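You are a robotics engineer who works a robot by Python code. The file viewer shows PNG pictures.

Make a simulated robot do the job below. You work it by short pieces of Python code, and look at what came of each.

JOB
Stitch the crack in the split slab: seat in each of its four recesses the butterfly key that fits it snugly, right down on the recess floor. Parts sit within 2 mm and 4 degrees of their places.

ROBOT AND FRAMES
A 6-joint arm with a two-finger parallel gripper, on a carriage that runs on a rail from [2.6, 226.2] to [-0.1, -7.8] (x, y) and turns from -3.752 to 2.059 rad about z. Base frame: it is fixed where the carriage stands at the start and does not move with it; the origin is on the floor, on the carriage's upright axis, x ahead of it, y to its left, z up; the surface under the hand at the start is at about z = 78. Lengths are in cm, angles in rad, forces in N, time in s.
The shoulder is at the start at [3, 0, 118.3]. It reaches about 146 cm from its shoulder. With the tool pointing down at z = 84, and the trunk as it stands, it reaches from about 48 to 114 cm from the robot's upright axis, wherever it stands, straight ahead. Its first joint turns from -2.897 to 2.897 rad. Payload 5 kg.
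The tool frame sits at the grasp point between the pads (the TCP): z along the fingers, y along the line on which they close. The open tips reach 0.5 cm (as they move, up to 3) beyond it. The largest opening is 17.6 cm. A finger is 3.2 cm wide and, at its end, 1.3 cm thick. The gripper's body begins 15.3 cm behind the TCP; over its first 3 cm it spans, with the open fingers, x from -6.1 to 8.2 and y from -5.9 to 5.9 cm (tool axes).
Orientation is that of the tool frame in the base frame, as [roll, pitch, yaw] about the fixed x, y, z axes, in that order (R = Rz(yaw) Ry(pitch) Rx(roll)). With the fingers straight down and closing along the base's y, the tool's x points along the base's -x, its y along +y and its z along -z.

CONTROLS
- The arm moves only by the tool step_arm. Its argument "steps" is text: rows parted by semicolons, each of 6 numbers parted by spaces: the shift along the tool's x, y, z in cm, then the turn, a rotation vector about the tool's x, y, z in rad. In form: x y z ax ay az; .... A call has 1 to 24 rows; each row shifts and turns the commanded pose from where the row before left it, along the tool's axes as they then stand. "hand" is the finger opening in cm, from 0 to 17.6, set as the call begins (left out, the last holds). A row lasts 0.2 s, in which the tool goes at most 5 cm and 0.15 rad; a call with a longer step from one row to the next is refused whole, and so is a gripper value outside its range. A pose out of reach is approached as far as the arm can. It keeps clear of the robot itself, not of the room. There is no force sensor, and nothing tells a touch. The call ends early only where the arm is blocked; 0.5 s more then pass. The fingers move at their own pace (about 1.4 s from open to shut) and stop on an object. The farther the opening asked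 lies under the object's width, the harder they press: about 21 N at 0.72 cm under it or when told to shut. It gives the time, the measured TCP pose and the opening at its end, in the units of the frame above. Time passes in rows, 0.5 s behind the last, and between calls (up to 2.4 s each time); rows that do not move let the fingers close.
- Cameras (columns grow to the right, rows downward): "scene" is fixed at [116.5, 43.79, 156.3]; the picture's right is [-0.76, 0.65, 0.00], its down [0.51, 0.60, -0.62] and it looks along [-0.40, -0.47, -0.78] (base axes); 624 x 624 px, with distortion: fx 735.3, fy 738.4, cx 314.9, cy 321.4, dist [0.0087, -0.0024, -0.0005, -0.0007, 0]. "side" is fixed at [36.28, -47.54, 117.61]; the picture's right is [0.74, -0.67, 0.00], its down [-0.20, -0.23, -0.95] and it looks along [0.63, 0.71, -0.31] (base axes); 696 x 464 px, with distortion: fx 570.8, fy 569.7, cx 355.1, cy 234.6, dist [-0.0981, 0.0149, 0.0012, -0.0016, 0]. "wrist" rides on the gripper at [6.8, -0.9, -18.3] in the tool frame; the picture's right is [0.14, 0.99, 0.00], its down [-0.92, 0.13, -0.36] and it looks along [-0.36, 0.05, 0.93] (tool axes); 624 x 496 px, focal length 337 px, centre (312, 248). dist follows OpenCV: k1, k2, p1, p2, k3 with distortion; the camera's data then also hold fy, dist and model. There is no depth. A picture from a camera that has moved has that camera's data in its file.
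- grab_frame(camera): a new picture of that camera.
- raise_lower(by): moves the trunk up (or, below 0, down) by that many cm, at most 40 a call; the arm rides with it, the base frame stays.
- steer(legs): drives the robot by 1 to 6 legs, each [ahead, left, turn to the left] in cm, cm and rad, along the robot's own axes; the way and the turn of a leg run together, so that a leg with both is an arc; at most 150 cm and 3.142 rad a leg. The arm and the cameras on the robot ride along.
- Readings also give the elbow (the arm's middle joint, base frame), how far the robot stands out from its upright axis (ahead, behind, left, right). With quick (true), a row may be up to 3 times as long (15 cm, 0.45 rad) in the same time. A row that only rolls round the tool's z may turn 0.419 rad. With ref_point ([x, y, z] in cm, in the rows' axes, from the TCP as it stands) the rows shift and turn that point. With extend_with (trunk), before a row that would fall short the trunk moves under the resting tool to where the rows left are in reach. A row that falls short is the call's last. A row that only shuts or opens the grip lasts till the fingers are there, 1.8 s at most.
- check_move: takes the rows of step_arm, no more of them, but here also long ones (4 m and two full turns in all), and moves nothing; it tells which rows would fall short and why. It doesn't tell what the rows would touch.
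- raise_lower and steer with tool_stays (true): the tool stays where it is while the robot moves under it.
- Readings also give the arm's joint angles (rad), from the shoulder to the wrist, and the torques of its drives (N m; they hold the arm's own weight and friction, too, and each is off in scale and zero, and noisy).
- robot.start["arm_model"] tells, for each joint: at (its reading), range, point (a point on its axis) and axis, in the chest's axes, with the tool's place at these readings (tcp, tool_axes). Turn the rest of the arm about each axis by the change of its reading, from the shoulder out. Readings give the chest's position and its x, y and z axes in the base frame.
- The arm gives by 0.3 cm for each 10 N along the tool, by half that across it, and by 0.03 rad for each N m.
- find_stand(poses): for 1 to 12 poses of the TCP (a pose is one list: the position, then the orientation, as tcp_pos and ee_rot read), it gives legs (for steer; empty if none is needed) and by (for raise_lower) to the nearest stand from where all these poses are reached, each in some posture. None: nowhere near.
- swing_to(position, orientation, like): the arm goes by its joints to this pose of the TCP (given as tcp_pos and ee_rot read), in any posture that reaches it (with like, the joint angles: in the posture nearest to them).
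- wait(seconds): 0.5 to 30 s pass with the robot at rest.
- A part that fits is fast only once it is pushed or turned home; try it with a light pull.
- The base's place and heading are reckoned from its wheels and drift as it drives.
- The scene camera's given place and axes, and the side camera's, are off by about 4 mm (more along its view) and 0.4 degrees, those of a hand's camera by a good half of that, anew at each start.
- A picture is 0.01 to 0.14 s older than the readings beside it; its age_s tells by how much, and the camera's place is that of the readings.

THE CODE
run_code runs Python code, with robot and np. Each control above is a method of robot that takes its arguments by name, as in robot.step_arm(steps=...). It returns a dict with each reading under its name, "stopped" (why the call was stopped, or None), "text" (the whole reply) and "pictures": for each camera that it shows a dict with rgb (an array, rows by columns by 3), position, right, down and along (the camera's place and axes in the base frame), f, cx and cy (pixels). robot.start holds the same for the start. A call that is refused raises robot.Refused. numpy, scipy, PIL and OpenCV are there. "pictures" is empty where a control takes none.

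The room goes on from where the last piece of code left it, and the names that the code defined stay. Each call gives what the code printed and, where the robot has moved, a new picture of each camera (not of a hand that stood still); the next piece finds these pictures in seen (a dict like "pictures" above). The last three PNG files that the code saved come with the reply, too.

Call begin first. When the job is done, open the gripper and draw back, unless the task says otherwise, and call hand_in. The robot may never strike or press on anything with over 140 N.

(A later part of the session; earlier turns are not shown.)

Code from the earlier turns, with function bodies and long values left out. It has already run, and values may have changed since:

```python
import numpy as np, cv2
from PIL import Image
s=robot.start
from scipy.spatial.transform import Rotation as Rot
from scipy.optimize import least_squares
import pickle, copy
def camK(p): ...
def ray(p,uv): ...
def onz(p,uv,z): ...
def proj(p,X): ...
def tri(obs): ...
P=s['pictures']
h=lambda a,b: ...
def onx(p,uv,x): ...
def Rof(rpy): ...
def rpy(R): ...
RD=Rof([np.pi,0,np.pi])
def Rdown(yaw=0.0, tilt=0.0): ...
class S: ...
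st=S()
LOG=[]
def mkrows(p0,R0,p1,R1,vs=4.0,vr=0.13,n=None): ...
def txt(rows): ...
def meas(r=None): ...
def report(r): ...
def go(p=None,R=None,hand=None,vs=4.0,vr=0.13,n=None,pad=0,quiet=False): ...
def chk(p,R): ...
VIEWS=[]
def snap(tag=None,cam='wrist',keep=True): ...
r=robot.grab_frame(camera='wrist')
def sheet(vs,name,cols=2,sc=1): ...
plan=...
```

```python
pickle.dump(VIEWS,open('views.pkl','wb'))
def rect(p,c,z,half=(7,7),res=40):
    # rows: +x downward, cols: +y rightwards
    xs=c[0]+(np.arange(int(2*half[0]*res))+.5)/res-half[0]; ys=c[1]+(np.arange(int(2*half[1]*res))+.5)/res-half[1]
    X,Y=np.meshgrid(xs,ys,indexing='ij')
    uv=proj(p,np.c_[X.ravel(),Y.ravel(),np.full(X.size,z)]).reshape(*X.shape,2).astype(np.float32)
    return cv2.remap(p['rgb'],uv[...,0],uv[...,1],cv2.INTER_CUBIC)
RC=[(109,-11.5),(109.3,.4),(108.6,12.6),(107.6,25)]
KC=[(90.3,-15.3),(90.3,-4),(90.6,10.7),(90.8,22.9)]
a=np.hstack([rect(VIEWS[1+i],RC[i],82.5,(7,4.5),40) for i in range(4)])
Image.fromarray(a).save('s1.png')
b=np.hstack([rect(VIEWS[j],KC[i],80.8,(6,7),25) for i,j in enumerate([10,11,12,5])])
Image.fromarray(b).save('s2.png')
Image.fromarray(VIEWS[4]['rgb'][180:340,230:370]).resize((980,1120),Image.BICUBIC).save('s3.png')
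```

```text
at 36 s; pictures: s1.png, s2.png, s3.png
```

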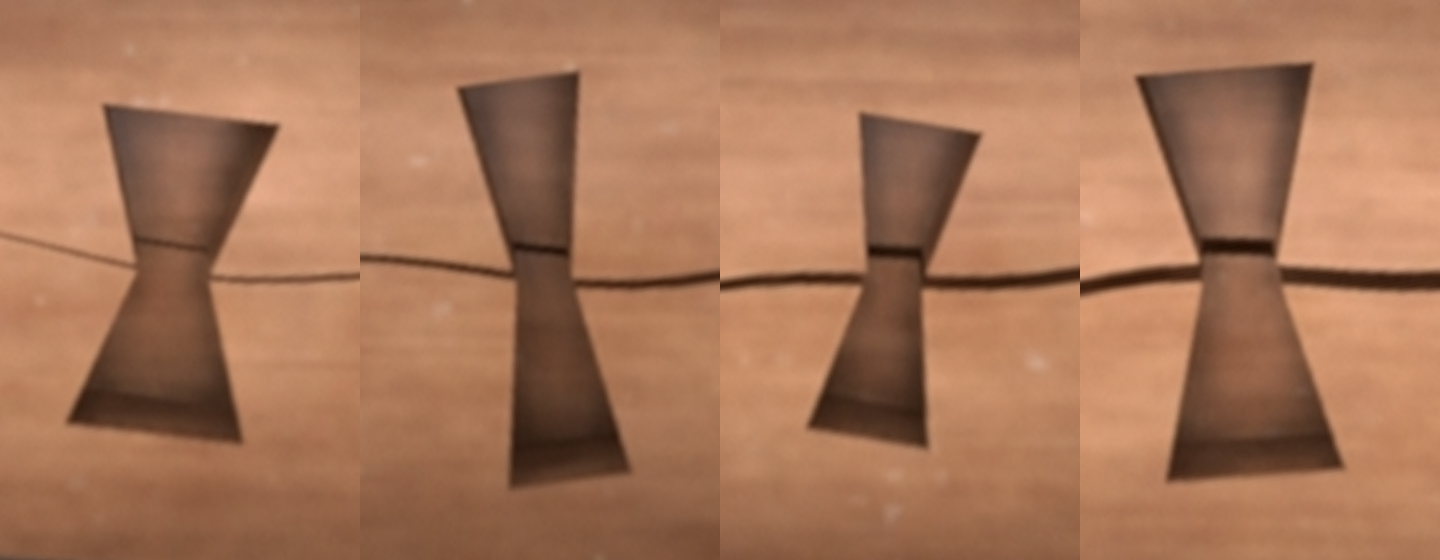

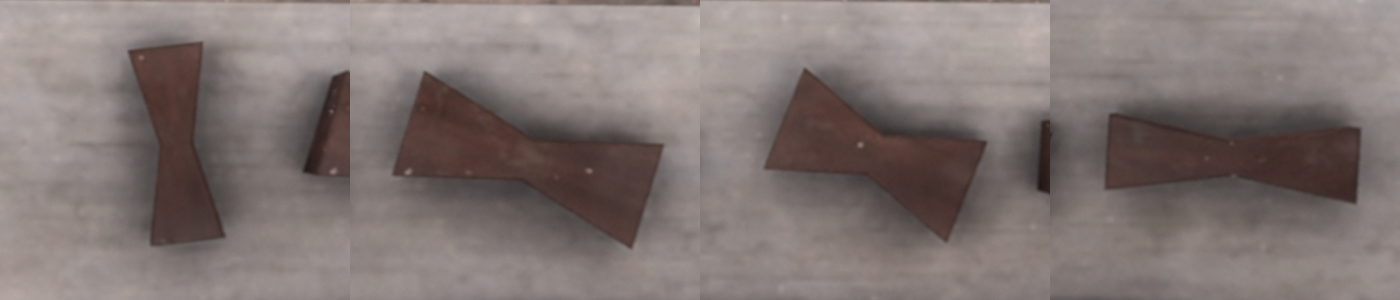

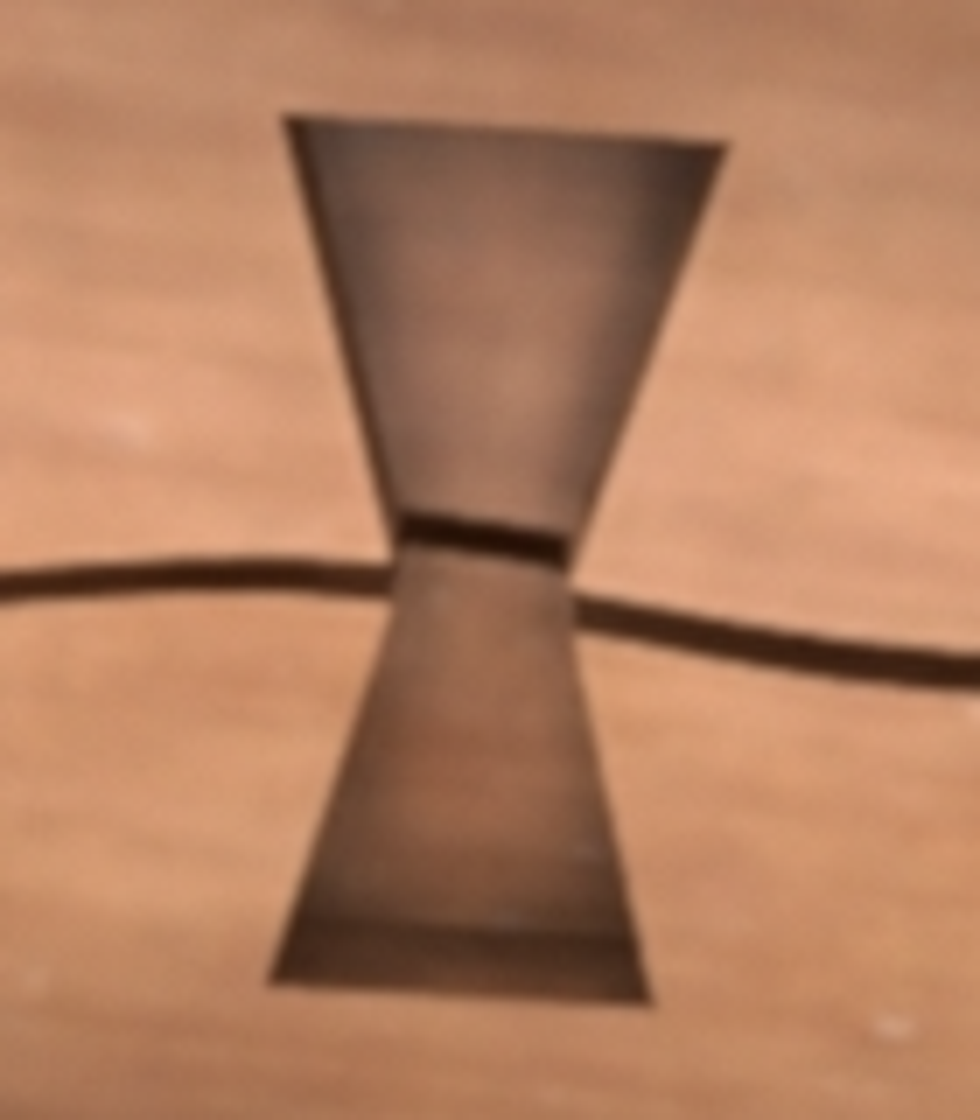

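```python
from scipy.ndimage import map_coordinates, gaussian_filter1d
from scipy.sparse import lil_matrix
def poly(b):
    cx,cy,yaw,L,W,w=b[:6]
    q=np.array([[L/2,W/2],[0,w/2],[-L/2,W/2],[-L/2,-W/2],[0,-w/2],[L/2,-W/2]])  # ccw
    c,s_=np.cos(yaw),np.sin(yaw)
    return q@np.array([[c,s_],[-s_,c]])+[cx,cy]
def from4(pts,w):
    a,b,c,d=map(np.array,pts) # a,b one end; c,d other end
    m1=(a+b)/2;m2=(c+d)/2;ce=(m1+m2)/2;dd=m2-m1
    return np.array([ce[0],ce[1],np.arctan2(dd[1],dd[0]),np.linalg.norm(dd),(np.linalg.norm(a-b)+np.linalg.norm(c-d))/2,w])
def rp(i,u,v): return (RC[i][0]-7+v/40,RC[i][1]-4.5+(u-360*i)/40)
def kp(i,u,v): return (KC[i][0]-6+v/25,KC[i][1]-7+(u-350*i)/25)
REC=np.array([from4([rp(i,*x) for x in pts],w) for i,(pts,w) in enumerate([([(103,103),(281,124),(66,422),(243,443)],1.9),([(457,88),(580,70),(510,489),(632,470)],1.45),([(859,112),(983,132),(807,428),(929,449)],1.45),([(1135,75),(1314,62),(1167,482),(1345,468)],1.9)])])
KEY=np.array([from4([kp(i,*x) for x in pts],w) for i,(pts,w) in enumerate([([(128,50),(203,41),(151,246),(226,237)],1.3),([(425,71),(393,175),(664,144),(633,249)],1.75),([(805,67),(764,169),(988,141),(947,243)],1.75),([(1110,114),(1105,189),(1361,129),(1357,204)],1.3)])])
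print(REC,KEY,sep='\n')
MASK=np.zeros((496,624),np.uint8)
cv2.fillPoly(MASK,[np.array([(0,238),(45,222),(45,200),(100,198),(130,188),(165,185),(167,248),(120,278),(48,338),(48,382),(548,434),(555,398),(484,324),(442,282),(462,228),(500,235),(520,255),(565,260),(570,290),(624,310),(624,496),(0,496)])],1)
MASK=cv2.dilate(MASK,np.ones((7,7)))
# nominal mount from the pictures' data
Ms=[];ts=[]
for v in VIEWS:
    K,d,R,c=camK(v);Rt=Rof(v['rot'])
    Ms.append(Rt.T@R.T);ts.append(Rt.T@(c-v['tcp']))
print(np.mean(ts,0),np.std(ts,0)); M0=Rot.from_matrix(Ms).mean().as_matrix(); t0=np.mean(ts,0)
print(M0,np.std([Rot.from_matrix(M0.T@m).as_rotvec() for m in Ms],0))
```

```text
[[108.825 -11.669  -0.117   8.03    4.468   1.9  ]
 [109.281   0.519   0.13   10.098   3.097   1.45 ]
 [108.606  12.462  -0.166   8.023   3.117   1.45 ]
 [107.394  24.506   0.077  10.193   4.475   1.9  ]]
[[ 90.04  -15.22    0.117   7.894   3.022   1.3  ]
 [ 90.69   -3.85    1.273  10.021   4.366   1.75 ]
 [ 90.8    10.74    1.187   7.896   4.397   1.75 ]
 [ 91.16   23.23    1.511  10.078   3.005   1.3  ]]
[  6.77   -0.957 -18.322] [0.091 0.088 0.087]
[[ 0.138 -0.923 -0.358]
 [ 0.99   0.129  0.05 ]
 [ 0.    -0.362  0.932]] [0.001 0.001 0.001]
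at 36 s; pictures: none, as the robot has not moved
```

```python
F=337.1;CX=312.;CY=248.
def pj(Rc,c,X,f=None,cx=None,cy=None):
    Y=(X-c)@Rc   # Rc: cam->base
    return np.c_[Y[:,0]/Y[:,2]*(f or F)+(cx or CX),Y[:,1]/Y[:,2]*(f or F)+(cy or CY)]
def inpoly(P2,pts):
    cnt=P2.astype(np.float32).reshape(-1,1,2)
    return np.array([cv2.pointPolygonTest(cnt,(float(a),float(b)),True) for a,b in pts])
def chan(v,kind):
    a=v['rgb'].astype(float)
    return a[...,0]*.5+a[...,1]*.5 if kind=='r' else a[...,1]*.5+a[...,2]*.5
def findedge(im,uv,n,rad,sign=1,thr=4):
    ts=np.arange(-rad-2,rad+2.01,.25)
    t=np.c_[-n[:,1],n[:,0]]
    prof=0
    for o in(-1,0,1):
        pts=uv[:,None,:]+n[:,None,:]*ts[None,:,None]+t[:,None,:]*o
        prof=prof+map_coordinates(im,[pts[...,1],pts[...,0]],order=1,mode='nearest')/3
    g=gaussian_filter1d(prof,2.5,axis=1,order=1)*4*sign
    g2=g[:,8:-8];k=g2.argmax(1)+8;i=np.arange(len(k))
    a,b,c=g[i,k-1],g[i,k],g[i,k+1]
    off=np.clip(.5*(a-c)/np.minimum(a-2*b+c,-1e-9),-1,1)
    ok=(b>thr)&(k>8)&(k<len(ts)-9)
    return ts[k]+off*.25,ok,b
def edgeobs(v,Rc,c,b,ztop,zbot,kind,rad,mask=None,others=[],step=3.):
    """returns list of (edge idx, isbottom, image points)"""
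    mask=MASK if mask is None else mask
    im=chan(v,kind);Q=poly(b);out=[]
    top=pj(Rc,c,np.c_[Q,np.full(6,ztop)])
    if ((np.c_[Q,np.full(6,ztop)]-c)@Rc)[:,2].min()<3: return out
    for e in range(6):
        A,B=Q[e],Q[(e+1)%6];d=B-A;no=np.array([d[1],-d[0]])/np.linalg.norm(d)
        bot=kind=='k' and (c[:2]-A)@no>0
        z=zbot if bot else ztop
        a2,b2=pj(Rc,c,np.array([[*A,z],[*B,z]]))
        ln=np.linalg.norm(b2-a2)
        if ln<12 or ln>500: continue
        mA=4 if e in(0,2,3,5) else 6; mB=4 if e in(1,2,4,5) else 6
        ss=np.arange(mA,ln-mB,step)/ln
        if len(ss)<2: continue
        uv=a2+(b2-a2)*ss[:,None]
        m=pj(Rc,c,np.array([[*((A+B)/2+no*.1),z]]))[0]-pj(Rc,c,np.array([[*((A+B)/2),z]]))[0]
        n=np.array([(b2-a2)[1],-(b2-a2)[0]])/ln
        if n@m<0:n=-n
        ok=(uv[:,0]>6)&(uv[:,0]<617)&(uv[:,1]>6)&(uv[:,1]<489)
        ok&=mask[np.clip(uv[:,1].astype(int),0,495),np.clip(uv[:,0].astype(int),0,623)]==0
        if kind=='k':
            ok&=inpoly(top,uv+n*3)<-2
            for o in others: ok&=inpoly(o,uv)<-5
        if ok.sum()<2: continue
        uv=uv[ok];off,ok,g=findedge(im,uv,np.tile(n,(len(uv),1)),rad)
        if ok.sum()<2: continue
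        out.append((e,bot,(uv+off[:,None]*n)[ok]))
    return out
def hull(Rc,c,b,z0,z1):
    Q=poly(b);u=pj(Rc,c,np.r_[np.c_[Q,np.full(6,z0)],np.c_[Q,np.full(6,z1)]])
    return cv2.convexHull(u.astype(np.float32)).reshape(-1,2)
def lineres(Rc,c,b,z,e,pts,**k):
    Q=poly(b);a2,b2=pj(Rc,c,np.array([[*Q[e],z],[*Q[(e+1)%6],z]]),**k)
    d=b2-a2;d/=np.linalg.norm(d)
    return (pts-a2)@np.array([d[1],-d[0]])
def toolmeas(v):
    K,d,R,c=camK(v);R1=Rof(v['rot']);R2=R.T@M0.T;p2=c-R2@t0
    return (v['tcp']+p2)/2,Rot.from_matrix([R1,R2]).mean().as_matrix()
BV=VIEWS[:23]
TM=[toolmeas(v) for v in BV]
def unpack(x):
    rec=x[:24].reshape(4,6);key=x[24:48].reshape(4,6);zs,zk,zt=x[48:51];he=x[51:57];intr=x[57:60];dp=x[60:].reshape(-1,6)
    return rec,key,zs,zk,zt,he,intr,dp
def campose(i,he,dp):
    p,R=TM[i];p=p+dp[i,:3];R=Rot.from_rotvec(dp[i,3:]).as_matrix()@R
    return R@M0@Rot.from_rotvec(he[3:]).as_matrix(),p+R@(t0+he[:3])
def collect(x,rad):
    rec,key,zs,zk,zt,he,intr,dp=unpack(x);O=[]
    for i,v in enumerate(BV):
        Rc,c=campose(i,he,dp)
        for j in range(4):
            for e,bot,pts in edgeobs(v,Rc,c,rec[j],zs,zs,'r',rad): O.append((i,'r',j,e,bot,pts))
            oth=[hull(Rc,c,key[k],zk,zt) for k in range(4) if k!=j]
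            for e,bot,pts in edgeobs(v,Rc,c,key[j],zk,zt,'k',rad,others=oth): O.append((i,'k',j,e,bot,pts))
    # reduce each to a robust line's two points
    O2=[]
    for o in O:
        pts=o[5]
        if len(pts)<4: continue
        vx,vy,x0,y0=cv2.fitLine(pts.astype(np.float32),cv2.DIST_HUBER,0.3,0.01,0.01).ravel()
        d=np.array([vx,vy]);s_=(pts-[x0,y0])@d;rr=(pts-[x0,y0])@np.array([-vy,vx])
        if np.median(abs(rr))>.3: continue
        O2.append(o[:5]+(np.array([x0,y0])+np.outer([s_.mean()-s_.std(),s_.mean()+s_.std()],d),min(1,np.sqrt(len(pts)/10))))
    return O2
def resid(x,O):
    global F,CX,CY
    rec,key,zs,zk,zt,he,intr,dp=unpack(x)
    cams=[campose(i,he,dp) for i in range(len(BV))]
    PR=[poly(b) for b in rec];PK=[poly(b) for b in key]
    A=np.array([[*(PR if k=='r' else PK)[j][e],zs if k=='r' else zt if bot else zk] for i,k,j,e,bot,pts,w in O])
    B=np.array([[*(PR if k=='r' else PK)[j][(e+1)%6],zs if k=='r' else zt if bot else zk] for i,k,j,e,bot,pts,w in O])
    I=[o[0] for o in O];Rs=np.array([c[0] for c in cams])[I];cs=np.array([c[1] for c in cams])[I]
    def p_(X):
        Y=np.einsum('ni,nij->nj',X-cs,Rs);return Y[:,:2]/Y[:,2:]*(337.1+intr[0])+[312+intr[1],248+intr[2]]
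    a,b=p_(A),p_(B);d=b-a;d/=np.linalg.norm(d,axis=1)[:,None];n=np.c_[d[:,1],-d[:,0]]
    pts=np.array([o[5] for o in O]);w=np.array([o[6] for o in O])
    r=np.einsum('nkj,nj->nk',pts-a[:,None],n)*w[:,None]/.15
    return np.r_[r.ravel(),(dp[:,:3]/.05).ravel(),(dp[:,3:]/.001).ravel(),he[:3]/.3,he[3:]/.006,(intr-[0,-.5,-.5])/[.5,.3,.3]]
x=np.r_[REC.ravel(),KEY.ravel(),82.5,80.8,78,np.zeros(6),0,-.5,-.5,np.zeros(6*len(BV))]
import time
for rad in(5,3,2):
    t_=time.time()
    O=collect(x,rad)
    sol=least_squares(resid,x,args=(O,),loss='soft_l1',f_scale=1.5,x_scale='jac',max_nfev=15);x=sol.x
    rec,key,zs,zk,zt,he,intr,dp=unpack(x);F,CX,CY=np.array([337.1,312,248])+intr
    r=resid(x,O)[:2*len(O)]*.15
    print(len(O),np.median(abs(r)),r.std(),time.time()-t_)
print(rec,key,(zs,zk,zt),he,intr,sep='\n');print(dp[:,:3].std(0),dp[:,3:].std(0)*1000)
```

```text
607 0.10887799869598114 0.45438410135494156 11.715952634811401
688 0.08099435512043562 0.15690662899962277 17.316434383392334
687 0.0803809936132065 0.14889536450780194 9.460886240005493
[[109.143 -11.562  -0.116   8.216   4.568   1.813]
 [109.705   0.447   0.128  10.422   3.19    1.399]
 [108.934  12.468  -0.167   8.198   3.171   1.394]
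 [107.658  24.49    0.077  10.418   4.578   1.807]]
[[ 90.193 -15.133   0.117   8.199   3.196   1.383]
 [ 90.81   -3.781   1.273  10.4     4.601   1.824]
 [ 90.861  10.806   1.189   8.195   4.583   1.807]
 [ 91.255  23.385   1.513  10.4     3.186   1.393]]
(np.float64(82.1682362311595), np.float64(80.36613606667161), np.float64(78.21803617667676))
[-0.017  0.092 -0.324  0.001 -0.002 -0.001]
[ 0.271 -0.439 -0.497]
[0.034 0.042 0.045] [0.666 0.773 0.692]
at 36 s; pictures: none, as the robot has not moved
```

```python
def crop(v,uv,hw,hh,sc,gain=1.,lines=None,gam=1.):
    u0,v0=int(uv[0]-hw),int(uv[1]-hh)
    M=np.array([[sc,0,-u0*sc+(sc-1)/2],[0,sc,-v0*sc+(sc-1)/2]],float)
    im=cv2.warpAffine(v['rgb'],M,(2*hw*sc,2*hh*sc),flags=cv2.INTER_CUBIC)
    im=np.clip(255*(im/255.*gain)**gam,0,255).astype(np.uint8)
    for L,col in (lines or []):
        L=(np.array(L)@M[:,:2].T+M[:,2])
        cv2.polylines(im,[np.round(L*16).astype(np.int32)],True,col,1,cv2.LINE_AA,4)
    return im
ims=[]
for j in range(4):
    uv=proj(P['side'],[*key[j,:2],79.5])[0]
    ims.append(crop(P['side'],uv,44,34,8,1.8))
Image.fromarray(np.vstack([np.hstack(ims[:2]),np.hstack(ims[2:])])).save('s1.png')
ims=[]
for i,j in[(11,0),(12,1),(11,2),(12,3)]:
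    Rc,c=campose(i,he,dp);uv=pj(Rc,c,np.array([[*key[j,:2],79.5]]))[0]
    ims.append(crop(BV[i],uv,88,76,4,1.8))
Image.fromarray(np.vstack([np.hstack(ims[:2]),np.hstack(ims[2:])])).save('s2.png')
```

```text
at 36 s; pictures: s1.png, s2.png
```

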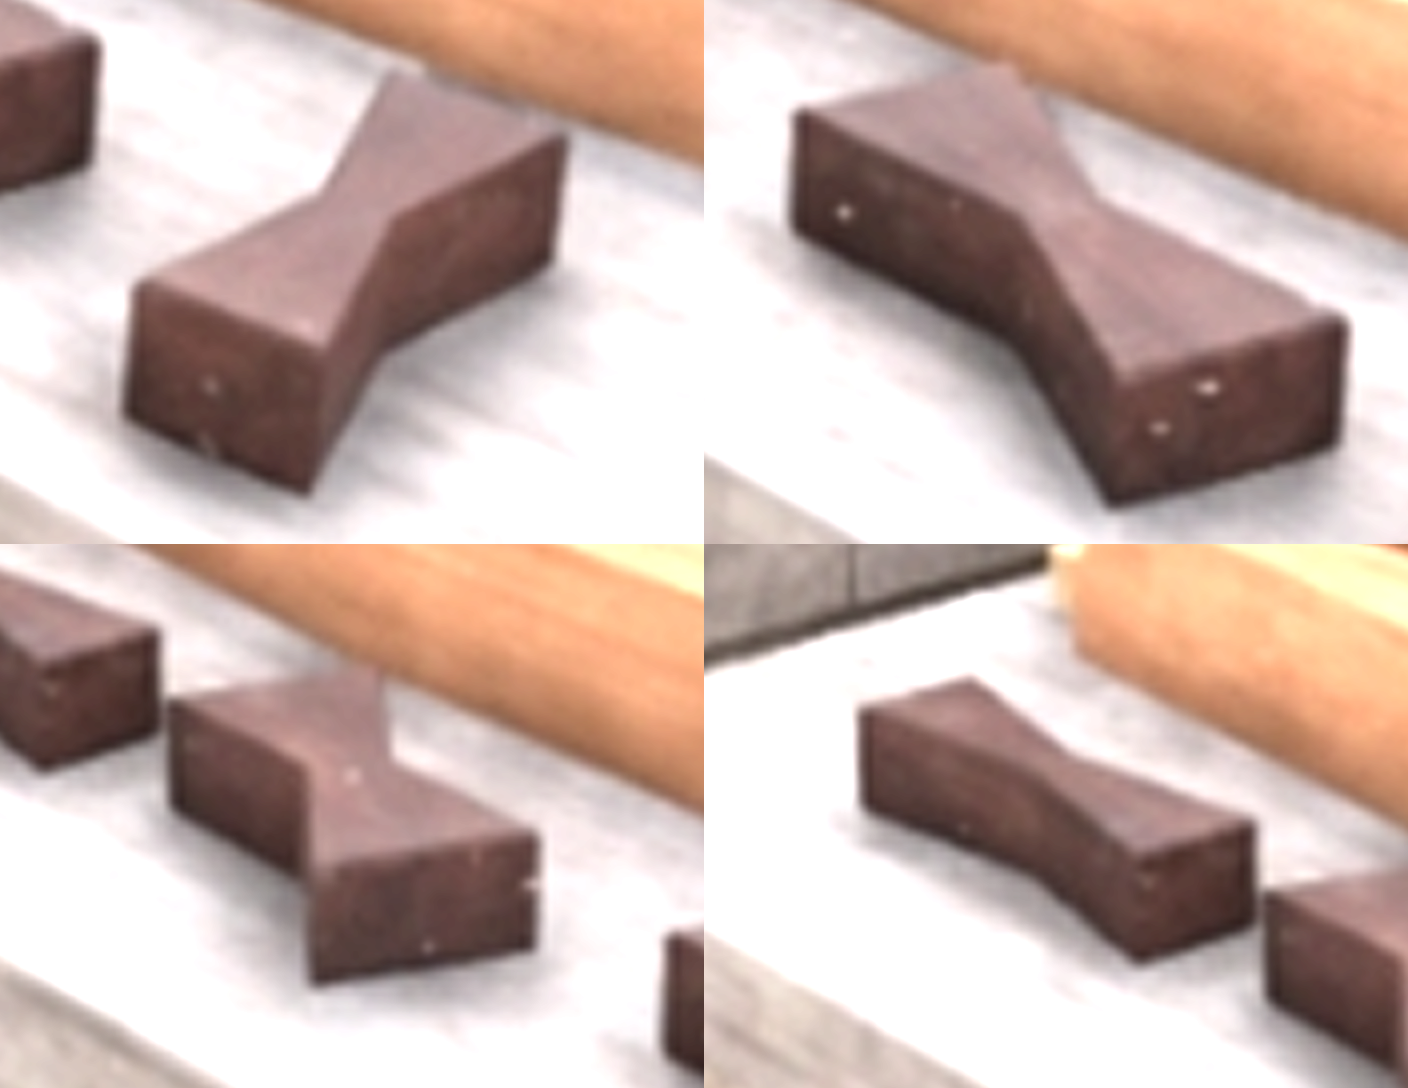

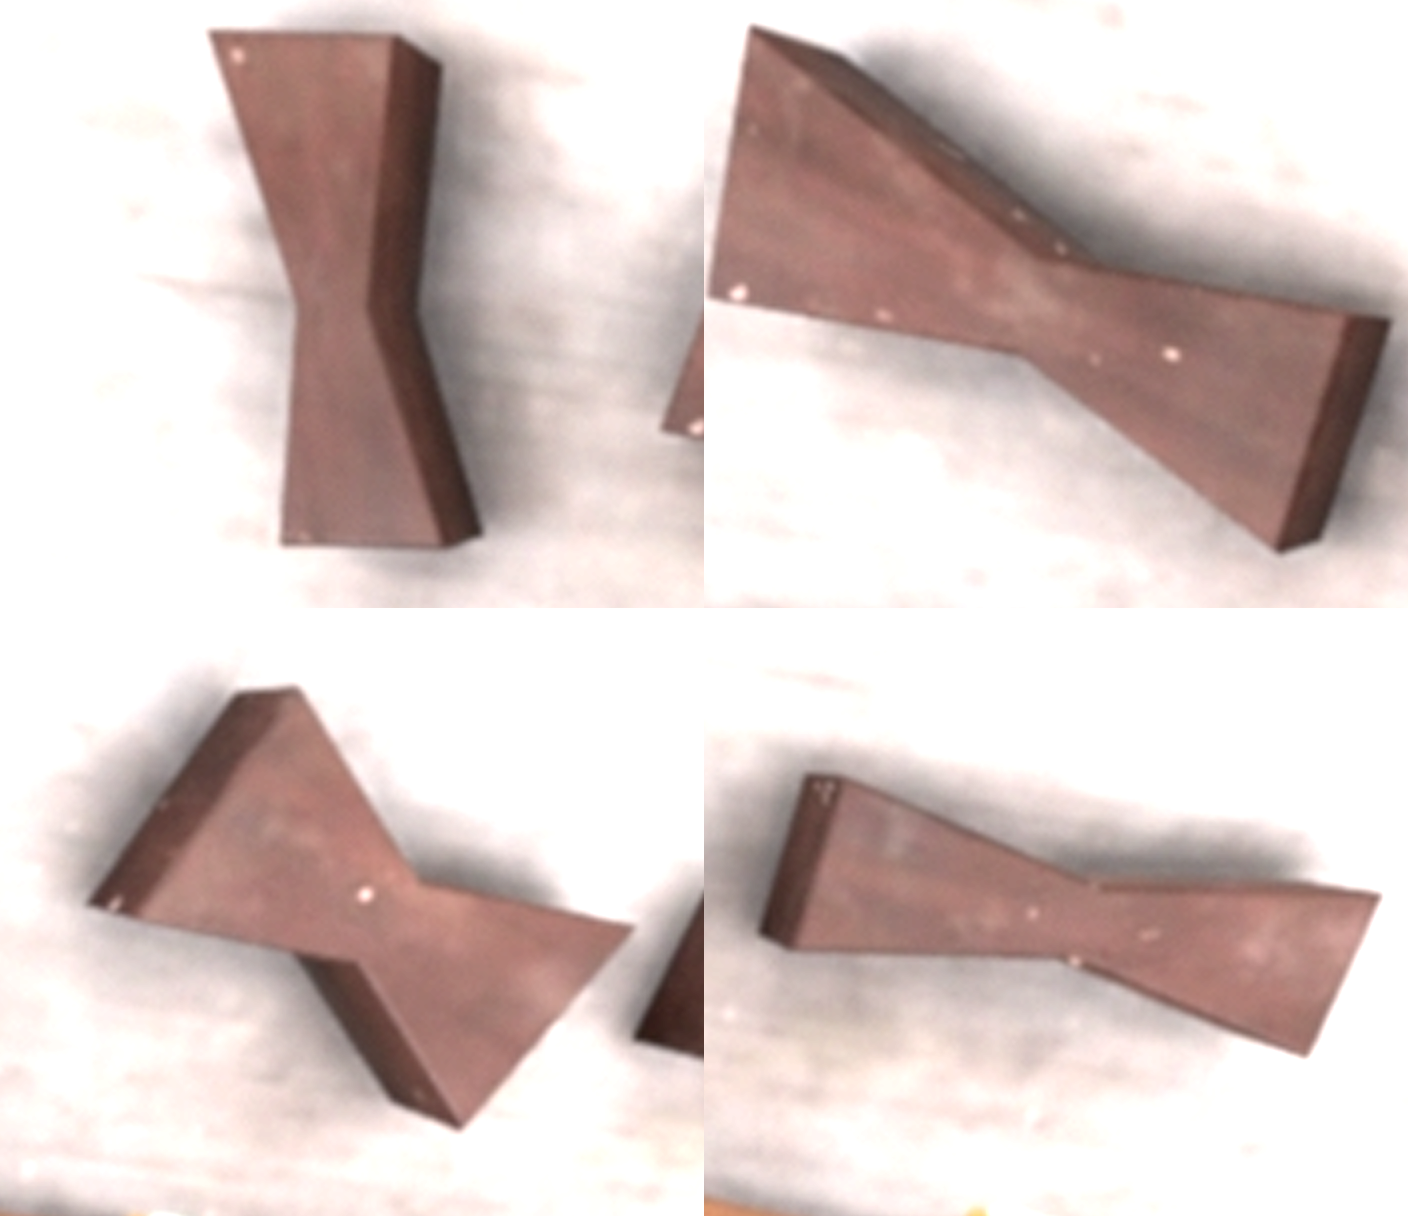

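```python
cams=[campose(i,he,dp) for i in range(len(BV))]
# per-edge offsets in cm versus tan of view angle
def edgeoff(i,b,z,e,pts):
    Rc,c=cams[i];d=np.c_[(pts[:,0]-CX)/F,(pts[:,1]-CY)/F,np.ones(len(pts))]@Rc.T
    X=c+d*((z-c[2])/d[:,2])[:,None];Q=poly(b);A,B=Q[e],Q[(e+1)%6];dd=B-A;no=np.array([dd[1],-dd[0]])/np.linalg.norm(dd)
    return ((X[:,:2]-A)@no).mean(),((c[:2]-A)@no)/(c[2]-z)
D={'top':[],'bot':[],'rec':[]}
for i,k,j,e,bot,pts,w in O:
    if k=='k': D['bot' if bot else 'top'].append(edgeoff(i,key[j],zt if bot else zk,e,pts))
    else: D['rec'].append(edgeoff(i,rec[j],zs,e,pts))
for k,d in D.items():
    d=np.array(d);print(k,len(d),np.polyfit(d[:,1],d[:,0],1))
    for lo,hi in[(-2,-.7),(-.7,-.4),(-.4,-.2),(-.2,0),(0,.05),(.05,.1),(.1,.2),(.2,.4),(.4,.7),(.7,2)]:
        m=(d[:,1]>lo)&(d[:,1]<=hi)
        if m.sum():print('  ',lo,hi,m.sum(),np.round(np.median(d[m,0]),4),np.round(d[m,0].std(),4))
ims=[]
for i,j in[(14,1),(15,0),(18,3),(12,3)]:
    Rc,c=cams[i];uv=pj(Rc,c,np.array([[*rec[j,:2],zs]]))[0]
    Ls=[(pj(Rc,c,np.c_[poly(rec[j]),np.full(6,zs-1.6)]),(0,255,0))]
    ims.append(crop(BV[i],uv,88,60,4,1.6,Ls))
Image.fromarray(np.vstack([np.hstack(ims[:2]),np.hstack(ims[2:])])).save('s2.png')
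```

```text
top 209 [0.011 0.006]
   -2 -0.7 14 0.0083 0.013
   -0.7 -0.4 32 -0.0048 0.0102
   -0.4 -0.2 58 -0.0021 0.0084
   -0.2 0 105 0.007 0.0118
bot 157 [ 0.037 -0.012]
   0 0.05 26 -0.0019 0.0095
   0.05 0.1 15 -0.0099 0.0165
   0.1 0.2 39 -0.0065 0.009
   0.2 0.4 42 -0.005 0.0084
   0.4 0.7 25 -0.0018 0.0106
   0.7 2 10 0.0417 0.0139
rec 321 [-0.001 -0.002]
   -2 -0.7 51 -0.0029 0.0072
   -0.7 -0.4 43 -0.0008 0.0071
   -0.4 -0.2 32 -0.0027 0.0067
   -0.2 0 34 -0.0024 0.0071
   0 0.05 6 0.0037 0.0031
   0.05 0.1 7 -0.0016 0.0054
   0.1 0.2 15 0.0041 0.005
   0.2 0.4 49 0.0031 0.0083
   0.4 0.7 60 -0.0023 0.0067
   0.7 2 24 -0.0111 0.0089
at 36 s; pictures: s2.png
```

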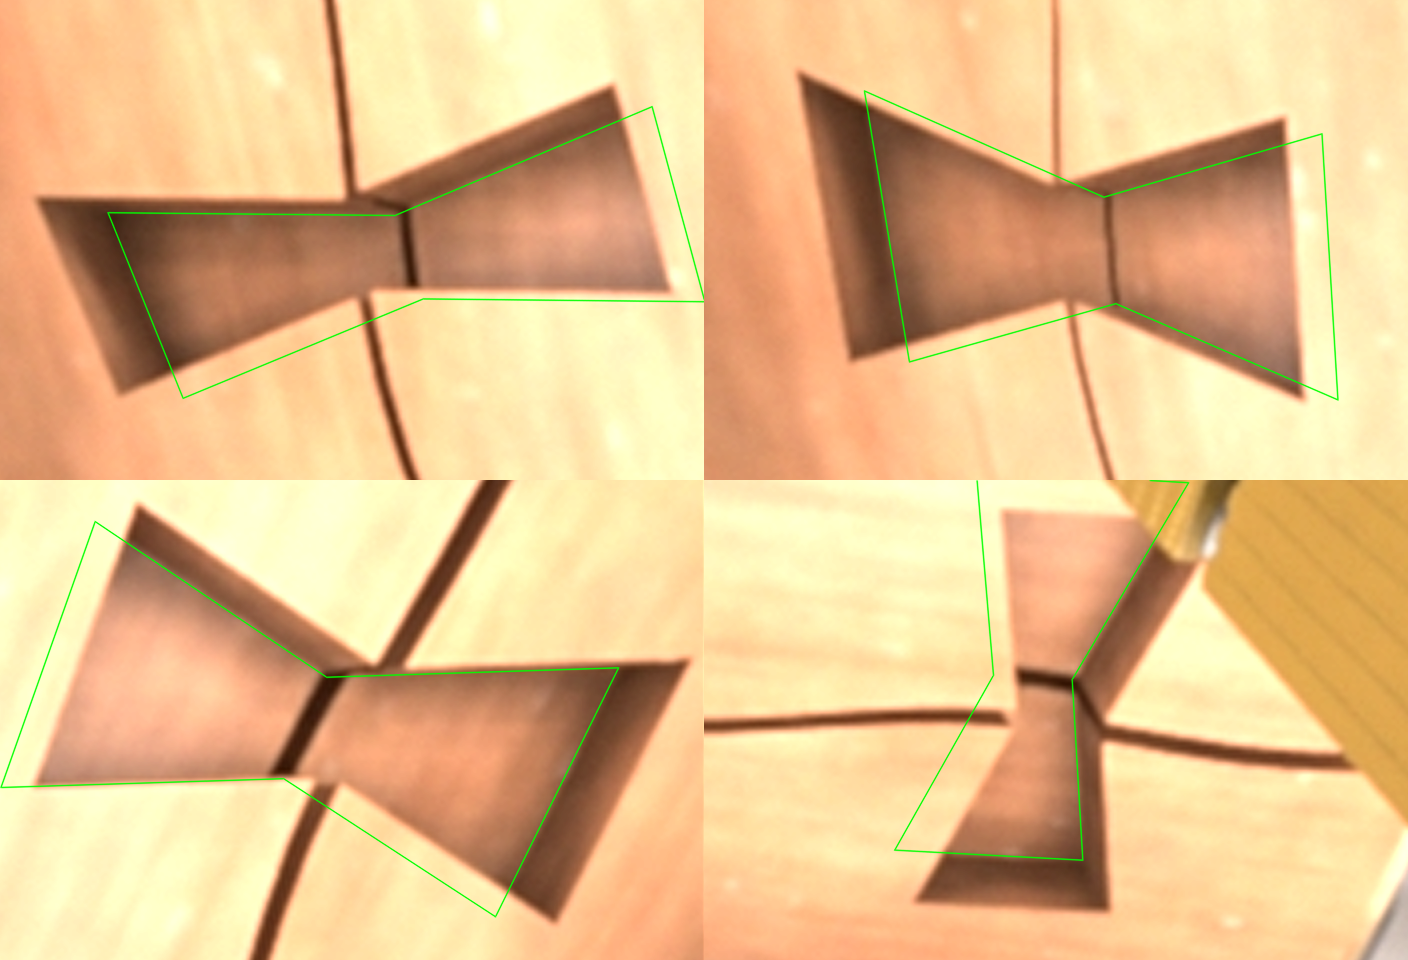

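```python
Rhe=M0@Rot.from_rotvec(he[3:]).as_matrix(); the=t0+he[:3]
def cam2tool(Rc,c):
    R=Rc@Rhe.T; return c-R@the,R
def tool2cam(p,R): return R@Rhe,p+R@the
for i,v in enumerate(BV):
    p,R=cam2tool(*cams[i]);print(i,v['cmd'][0],p-v['cmd'][0],Rot.from_matrix(R@v['cmd'][1].T).as_rotvec()*1000)
Image.fromarray(crop(BV[22],(312,380),312,80,2,1.2)).save('s1.png')
Image.fromarray(crop(seen['scene'],(170,280),130,130,4,1.2)).save('s2.png')
```

```text
0 [ 96. -11.  95.] [ 0.05  -0.147 -0.115] [ 0.637  1.138 -0.558]
1 [104.  -11.5  87.5] [ 0.082 -0.179 -0.065] [ 0.437  3.81  -0.162]
2 [104.    0.5  87.5] [-0.088 -0.115  0.002] [-1.883 -0.11  -0.689]
3 [104.   12.7  87.5] [-0.126 -0.085 -0.024] [-1.987 -0.353 -0.036]
4 [104.   25.   87.5] [-0.24  -0.032 -0.203] [-0.827 -0.146  0.37 ]
5 [96.  23.  87.5] [-0.106 -0.146 -0.204] [ 0.894 -0.354  0.186]
6 [91.  23.  86.5] [-0.218 -0.11  -0.115] [-1.02 -1.41 -0.63]
7 [91.  11.  86.5] [-0.16  -0.082 -0.217] [ 1.591 -1.389  0.372]
8 [91.  -4.  86.5] [ 0.16  -0.015 -0.22 ] [ 2.117 -0.189 -0.399]
9 [ 91.  -15.   86.5] [-0.081 -0.233 -0.003] [ 4.21  -0.243  0.172]
10 [ 97.  -15.   87.5] [-0.085 -0.11  -0.179] [ 0.498  2.032 -0.514]
11 [97.  -4.  87.5] [-0.16  -0.293 -0.134] [-1.55  -0.603 -0.033]
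12 [97.  11.  87.5] [-0.269 -0.182 -0.15 ] [-2.94  -0.911  0.611]
13 [97. 11. 90.] [-0.078 -0.093 -0.123] [-3.062 -3.161 -2.051]
14 [95. 11. 90.] [-0.123  0.002 -0.023] [-1.882 -2.163 -0.483]
15 [95. -2. 90.] [-0.18  -0.012 -0.022] [ 0.722  0.074 -0.838]
16 [97. -2. 90.] [-0.074 -0.086 -0.063] [-3.323  2.364 -3.57 ]
17 [96.  0. 90.] [-0.068 -0.073 -0.112] [-4.87   0.443 -2.919]
18 [95. 12. 90.] [-0.119 -0.041 -0.065] [-3.084  1.788 -1.674]
19 [97. 18. 92.] [ 0.    -0.074 -0.151] [-3.934  2.785 -0.723]
20 [99.  6. 96.] [-0.016 -0.009  0.061] [-0.016  4.52   0.47 ]
21 [99.  6. 92.] [ 0.088 -0.03  -0.157] [ 0.424 -2.68   0.715]
22 [102.   6.  92.] [-0.11  -0.086 -0.051] [-1.534 -1.229 -1.046]
at 36 s; pictures: s1.png, s2.png
```

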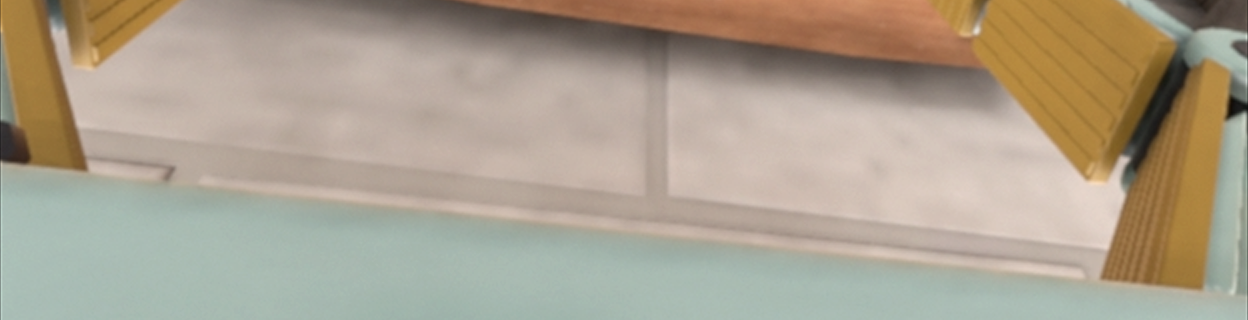

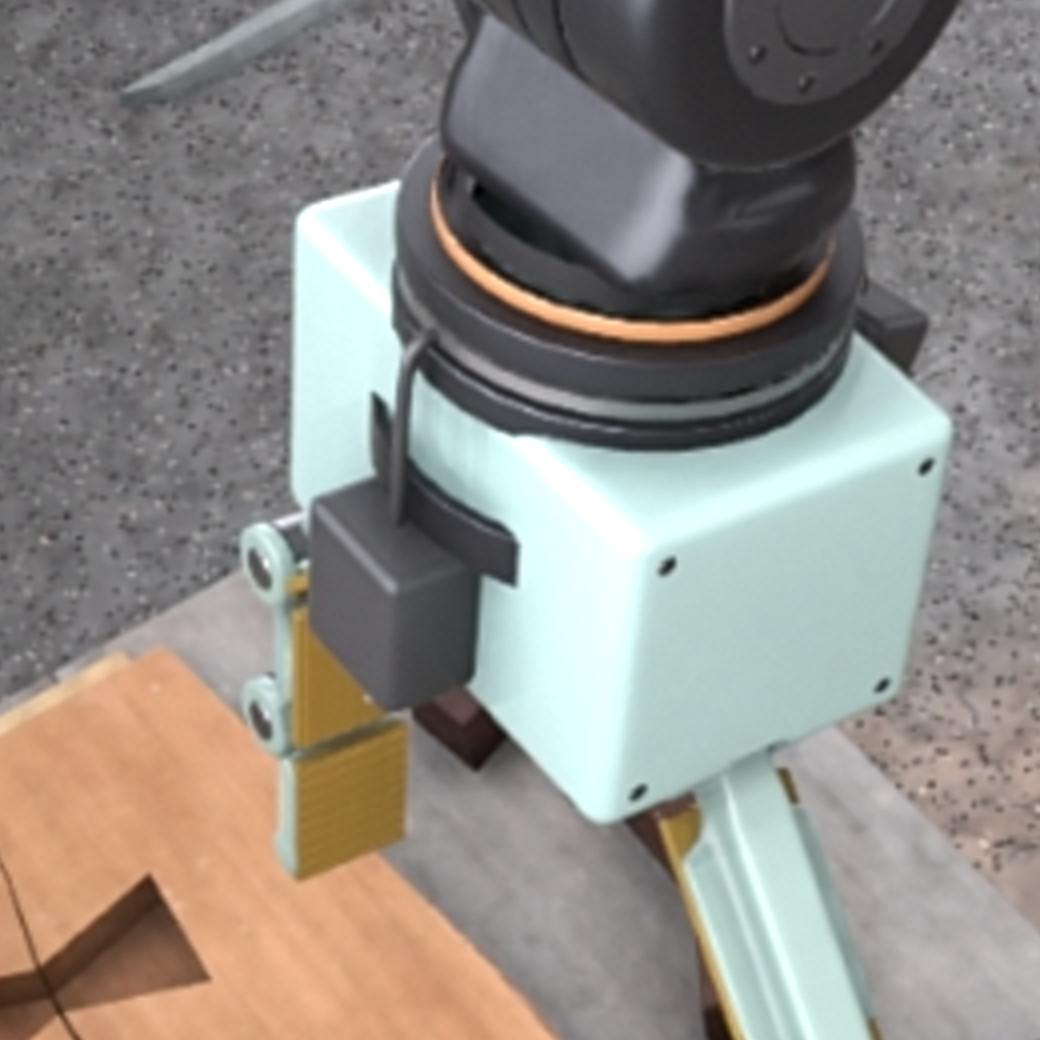

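```python
def undist(p):
    K,d,R,c=camK(p);f=p['f'];K2=np.array([[f,0,p['cx']],[0,f,p['cy']],[0,0,1]])
    return cv2.undistort(p['rgb'],K,d,None,K2),f,p['cx'],p['cy']
def calfixed(p):
    global F,CX,CY
    sv=(F,CX,CY);im,F,CX,CY=undist(p);K,d,R,c0=camK(p);R0=R.T
    H,W=im.shape[:2];y=np.zeros(6)
    try:
      for rad in(8,5,3,2):
        Rc=R0@Rot.from_rotvec(y[3:]).as_matrix();c=c0+y[:3];OO=[]
        img=chan({'rgb':im},'r');imk=chan({'rgb':im},'k')
        for kind,bs in(('r',rec),('k',key)):
          for b in bs:
            Q=poly(b);top=pj(Rc,c,np.c_[Q,np.full(6,zk)])
            for e in range(6):
                A,B=Q[e],Q[(e+1)%6];dd=B-A;no=np.array([dd[1],-dd[0]])/np.linalg.norm(dd)
                z=zs if kind=='r' else (zt-.1 if (c[:2]-A)@no>0 else zk)
                a2,b2=pj(Rc,c,np.array([[*A,z],[*B,z]]));ln=np.linalg.norm(b2-a2)
                if ln<12: continue
                uv=a2+(b2-a2)*(np.arange(4,ln-4,2)/ln)[:,None]
                m=pj(Rc,c,np.array([[*(A+no*.1),z]]))[0]-a2;n=np.array([(b2-a2)[1],-(b2-a2)[0]])/ln;n*=np.sign(n@m)
                ok=(uv[:,1]<H-8)
                if kind=='k': ok&=inpoly(top,uv+n*3)<-2
                uv=uv[ok]
                if len(uv)<2: continue
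                off,ok,g=findedge(img if kind=='r' else imk,uv,np.tile(n,(len(uv),1)),rad)
                if ok.sum(): OO.append((b,z,e,(uv+off[:,None]*n)[ok]))
        def rs(y):
            Rc=R0@Rot.from_rotvec(y[3:]).as_matrix();c=c0+y[:3]
            return np.r_[np.concatenate([lineres(Rc,c,b,z,e,pts) for b,z,e,pts in OO])/.5,y[:3]/.5,y[3:]/.007]
        so=least_squares(rs,y,loss='cauchy');y=so.x
      print(y,np.median(abs(so.fun))*.5,len(so.fun))
    finally: F,CX,CY=sv
    Rc=R0@Rot.from_rotvec(y[3:]).as_matrix()
    return dict(position=c0+y[:3],right=Rc[:,0],down=Rc[:,1],along=Rc[:,2])
CAL={k:calfixed(P[k]) for k in('scene','side')}
def fx(name,pic=None): return {**(pic or seen[name]),**CAL[name]}
sc,sd=fx('scene',P['scene']),fx('side',P['side'])
for z in(105,108):print(onz(sc,[h(0,874),h(130,1068),h(248,1245)],z))
print(onx(sd,[h(414,174),h(414,190),h(1390,275),h(1390,310),h(900,228),h(900,255)],116.8))
# block corners: tool pose of view 22
p22,R22=cam2tool(*cams[22])
sc2=fx('scene')
for nm,uv in dict(top=(395,588),bot=(395,705),top2=(312,500),body=(640,548)).items():
    c,v=ray(sc2,[(40+uv[0]/4-.4,150+uv[1]/4-.4)])
    ct=R22.T@(c-p22);vt=R22.T@v[0]
    print(nm,[ (ct+vt*(yy-ct[1])/vt[1]) for yy in((1.2,1.5,1.8) if nm in('top','bot') else (-1.2,-1.5,-1.8) if nm=='top2' else (5.5,5.9))])
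```

```text
[-0.095 -0.239 -0.496 -0.005  0.009  0.001] 0.11202824635605733 662
[ 0.361  0.194 -0.327 -0.002  0.001 -0.   ] 0.2061172973891929 329
[[116.189   6.157 105.   ]
 [116.216  16.431 105.   ]
 [116.245  24.404 105.   ]]
[[116.202   8.365 108.   ]
 [116.227  18.032 108.   ]
 [116.254  25.535 108.   ]]
[[116.8   105.92  107.705]
 [116.8   106.242 105.41 ]
 [116.8   -23.742 107.481]
 [116.8   -24.087 105.241]
 [116.8    16.986 106.769]
 [116.8    16.852 104.403]]
top [array([ -5.804,   1.2  , -19.566]), array([ -6.002,   1.5  , -19.886]), array([ -6.201,   1.8  , -20.205])]
bot [array([ -5.671,   1.2  , -16.389]), array([ -5.871,   1.5  , -16.735]), array([ -6.071,   1.8  , -17.081])]
top2 [array([ -6.185,  -1.2  , -20.133]), array([ -6.001,  -1.5  , -19.837]), array([ -5.817,  -1.8  , -19.542])]
body [array([ -3.479,   5.5  , -22.908]), array([ -3.809,   5.9  , -23.35 ])]
at 36 s; pictures: none, as the robot has not moved
```

```python
go([92,-12,92],Rdown(0,0),pad=2)
TIP=[]
for g in(5,2.5,0):
    r=go(hand=g,pad=8)
    TIP.append((r['finger_gap'],snap('tip'),snap(cam='side'),snap(cam='scene')))
sheet([t[1] for t in TIP],'s1.png',2,1)
ims=[];ims2=[]
for g,w,a,b in TIP:
    a=fx('side',a);b=fx('scene',b)
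    ims.append(crop(a,proj(a,[92,-12,91])[0],40,45,6,1.1));ims2.append(crop(b,proj(b,[92,-12,91])[0],40,45,6,1.1))
    print(g,proj(a,[92,-12,91])[0],proj(b,[92,-12,91])[0])
Image.fromarray(np.vstack([np.hstack(ims),np.hstack(ims2)])).save('s2.png')
```

```text
t 38.2 pos [ 91.91 -12.09  92.04] err [-0.09 -0.09  0.04] roterr [ 0.001 -0.004  0.007] gap 17.54 stop None
t 41.2 pos [ 91.94 -12.06  92.05] err [-0.06 -0.06  0.05] roterr [-0.002 -0.     0.003] gap 4.97 stop None
t 43.6 pos [ 91.94 -12.06  92.05] err [-0.06 -0.06  0.05] roterr [-0.002 -0.     0.003] gap 2.51 stop None
t 46.0 pos [ 91.94 -12.06  92.05] err [-0.06 -0.06  0.05] roterr [-0.002 -0.     0.003] gap 0.0 stop None
4.97 [500.755 279.755] [160.812 273.852]
2.51 [500.755 279.755] [160.812 273.852]
0.0 [500.755 279.755] [160.812 273.852]
at 46 s; pictures: scene, wrist, side, s1.png, s2.png
```

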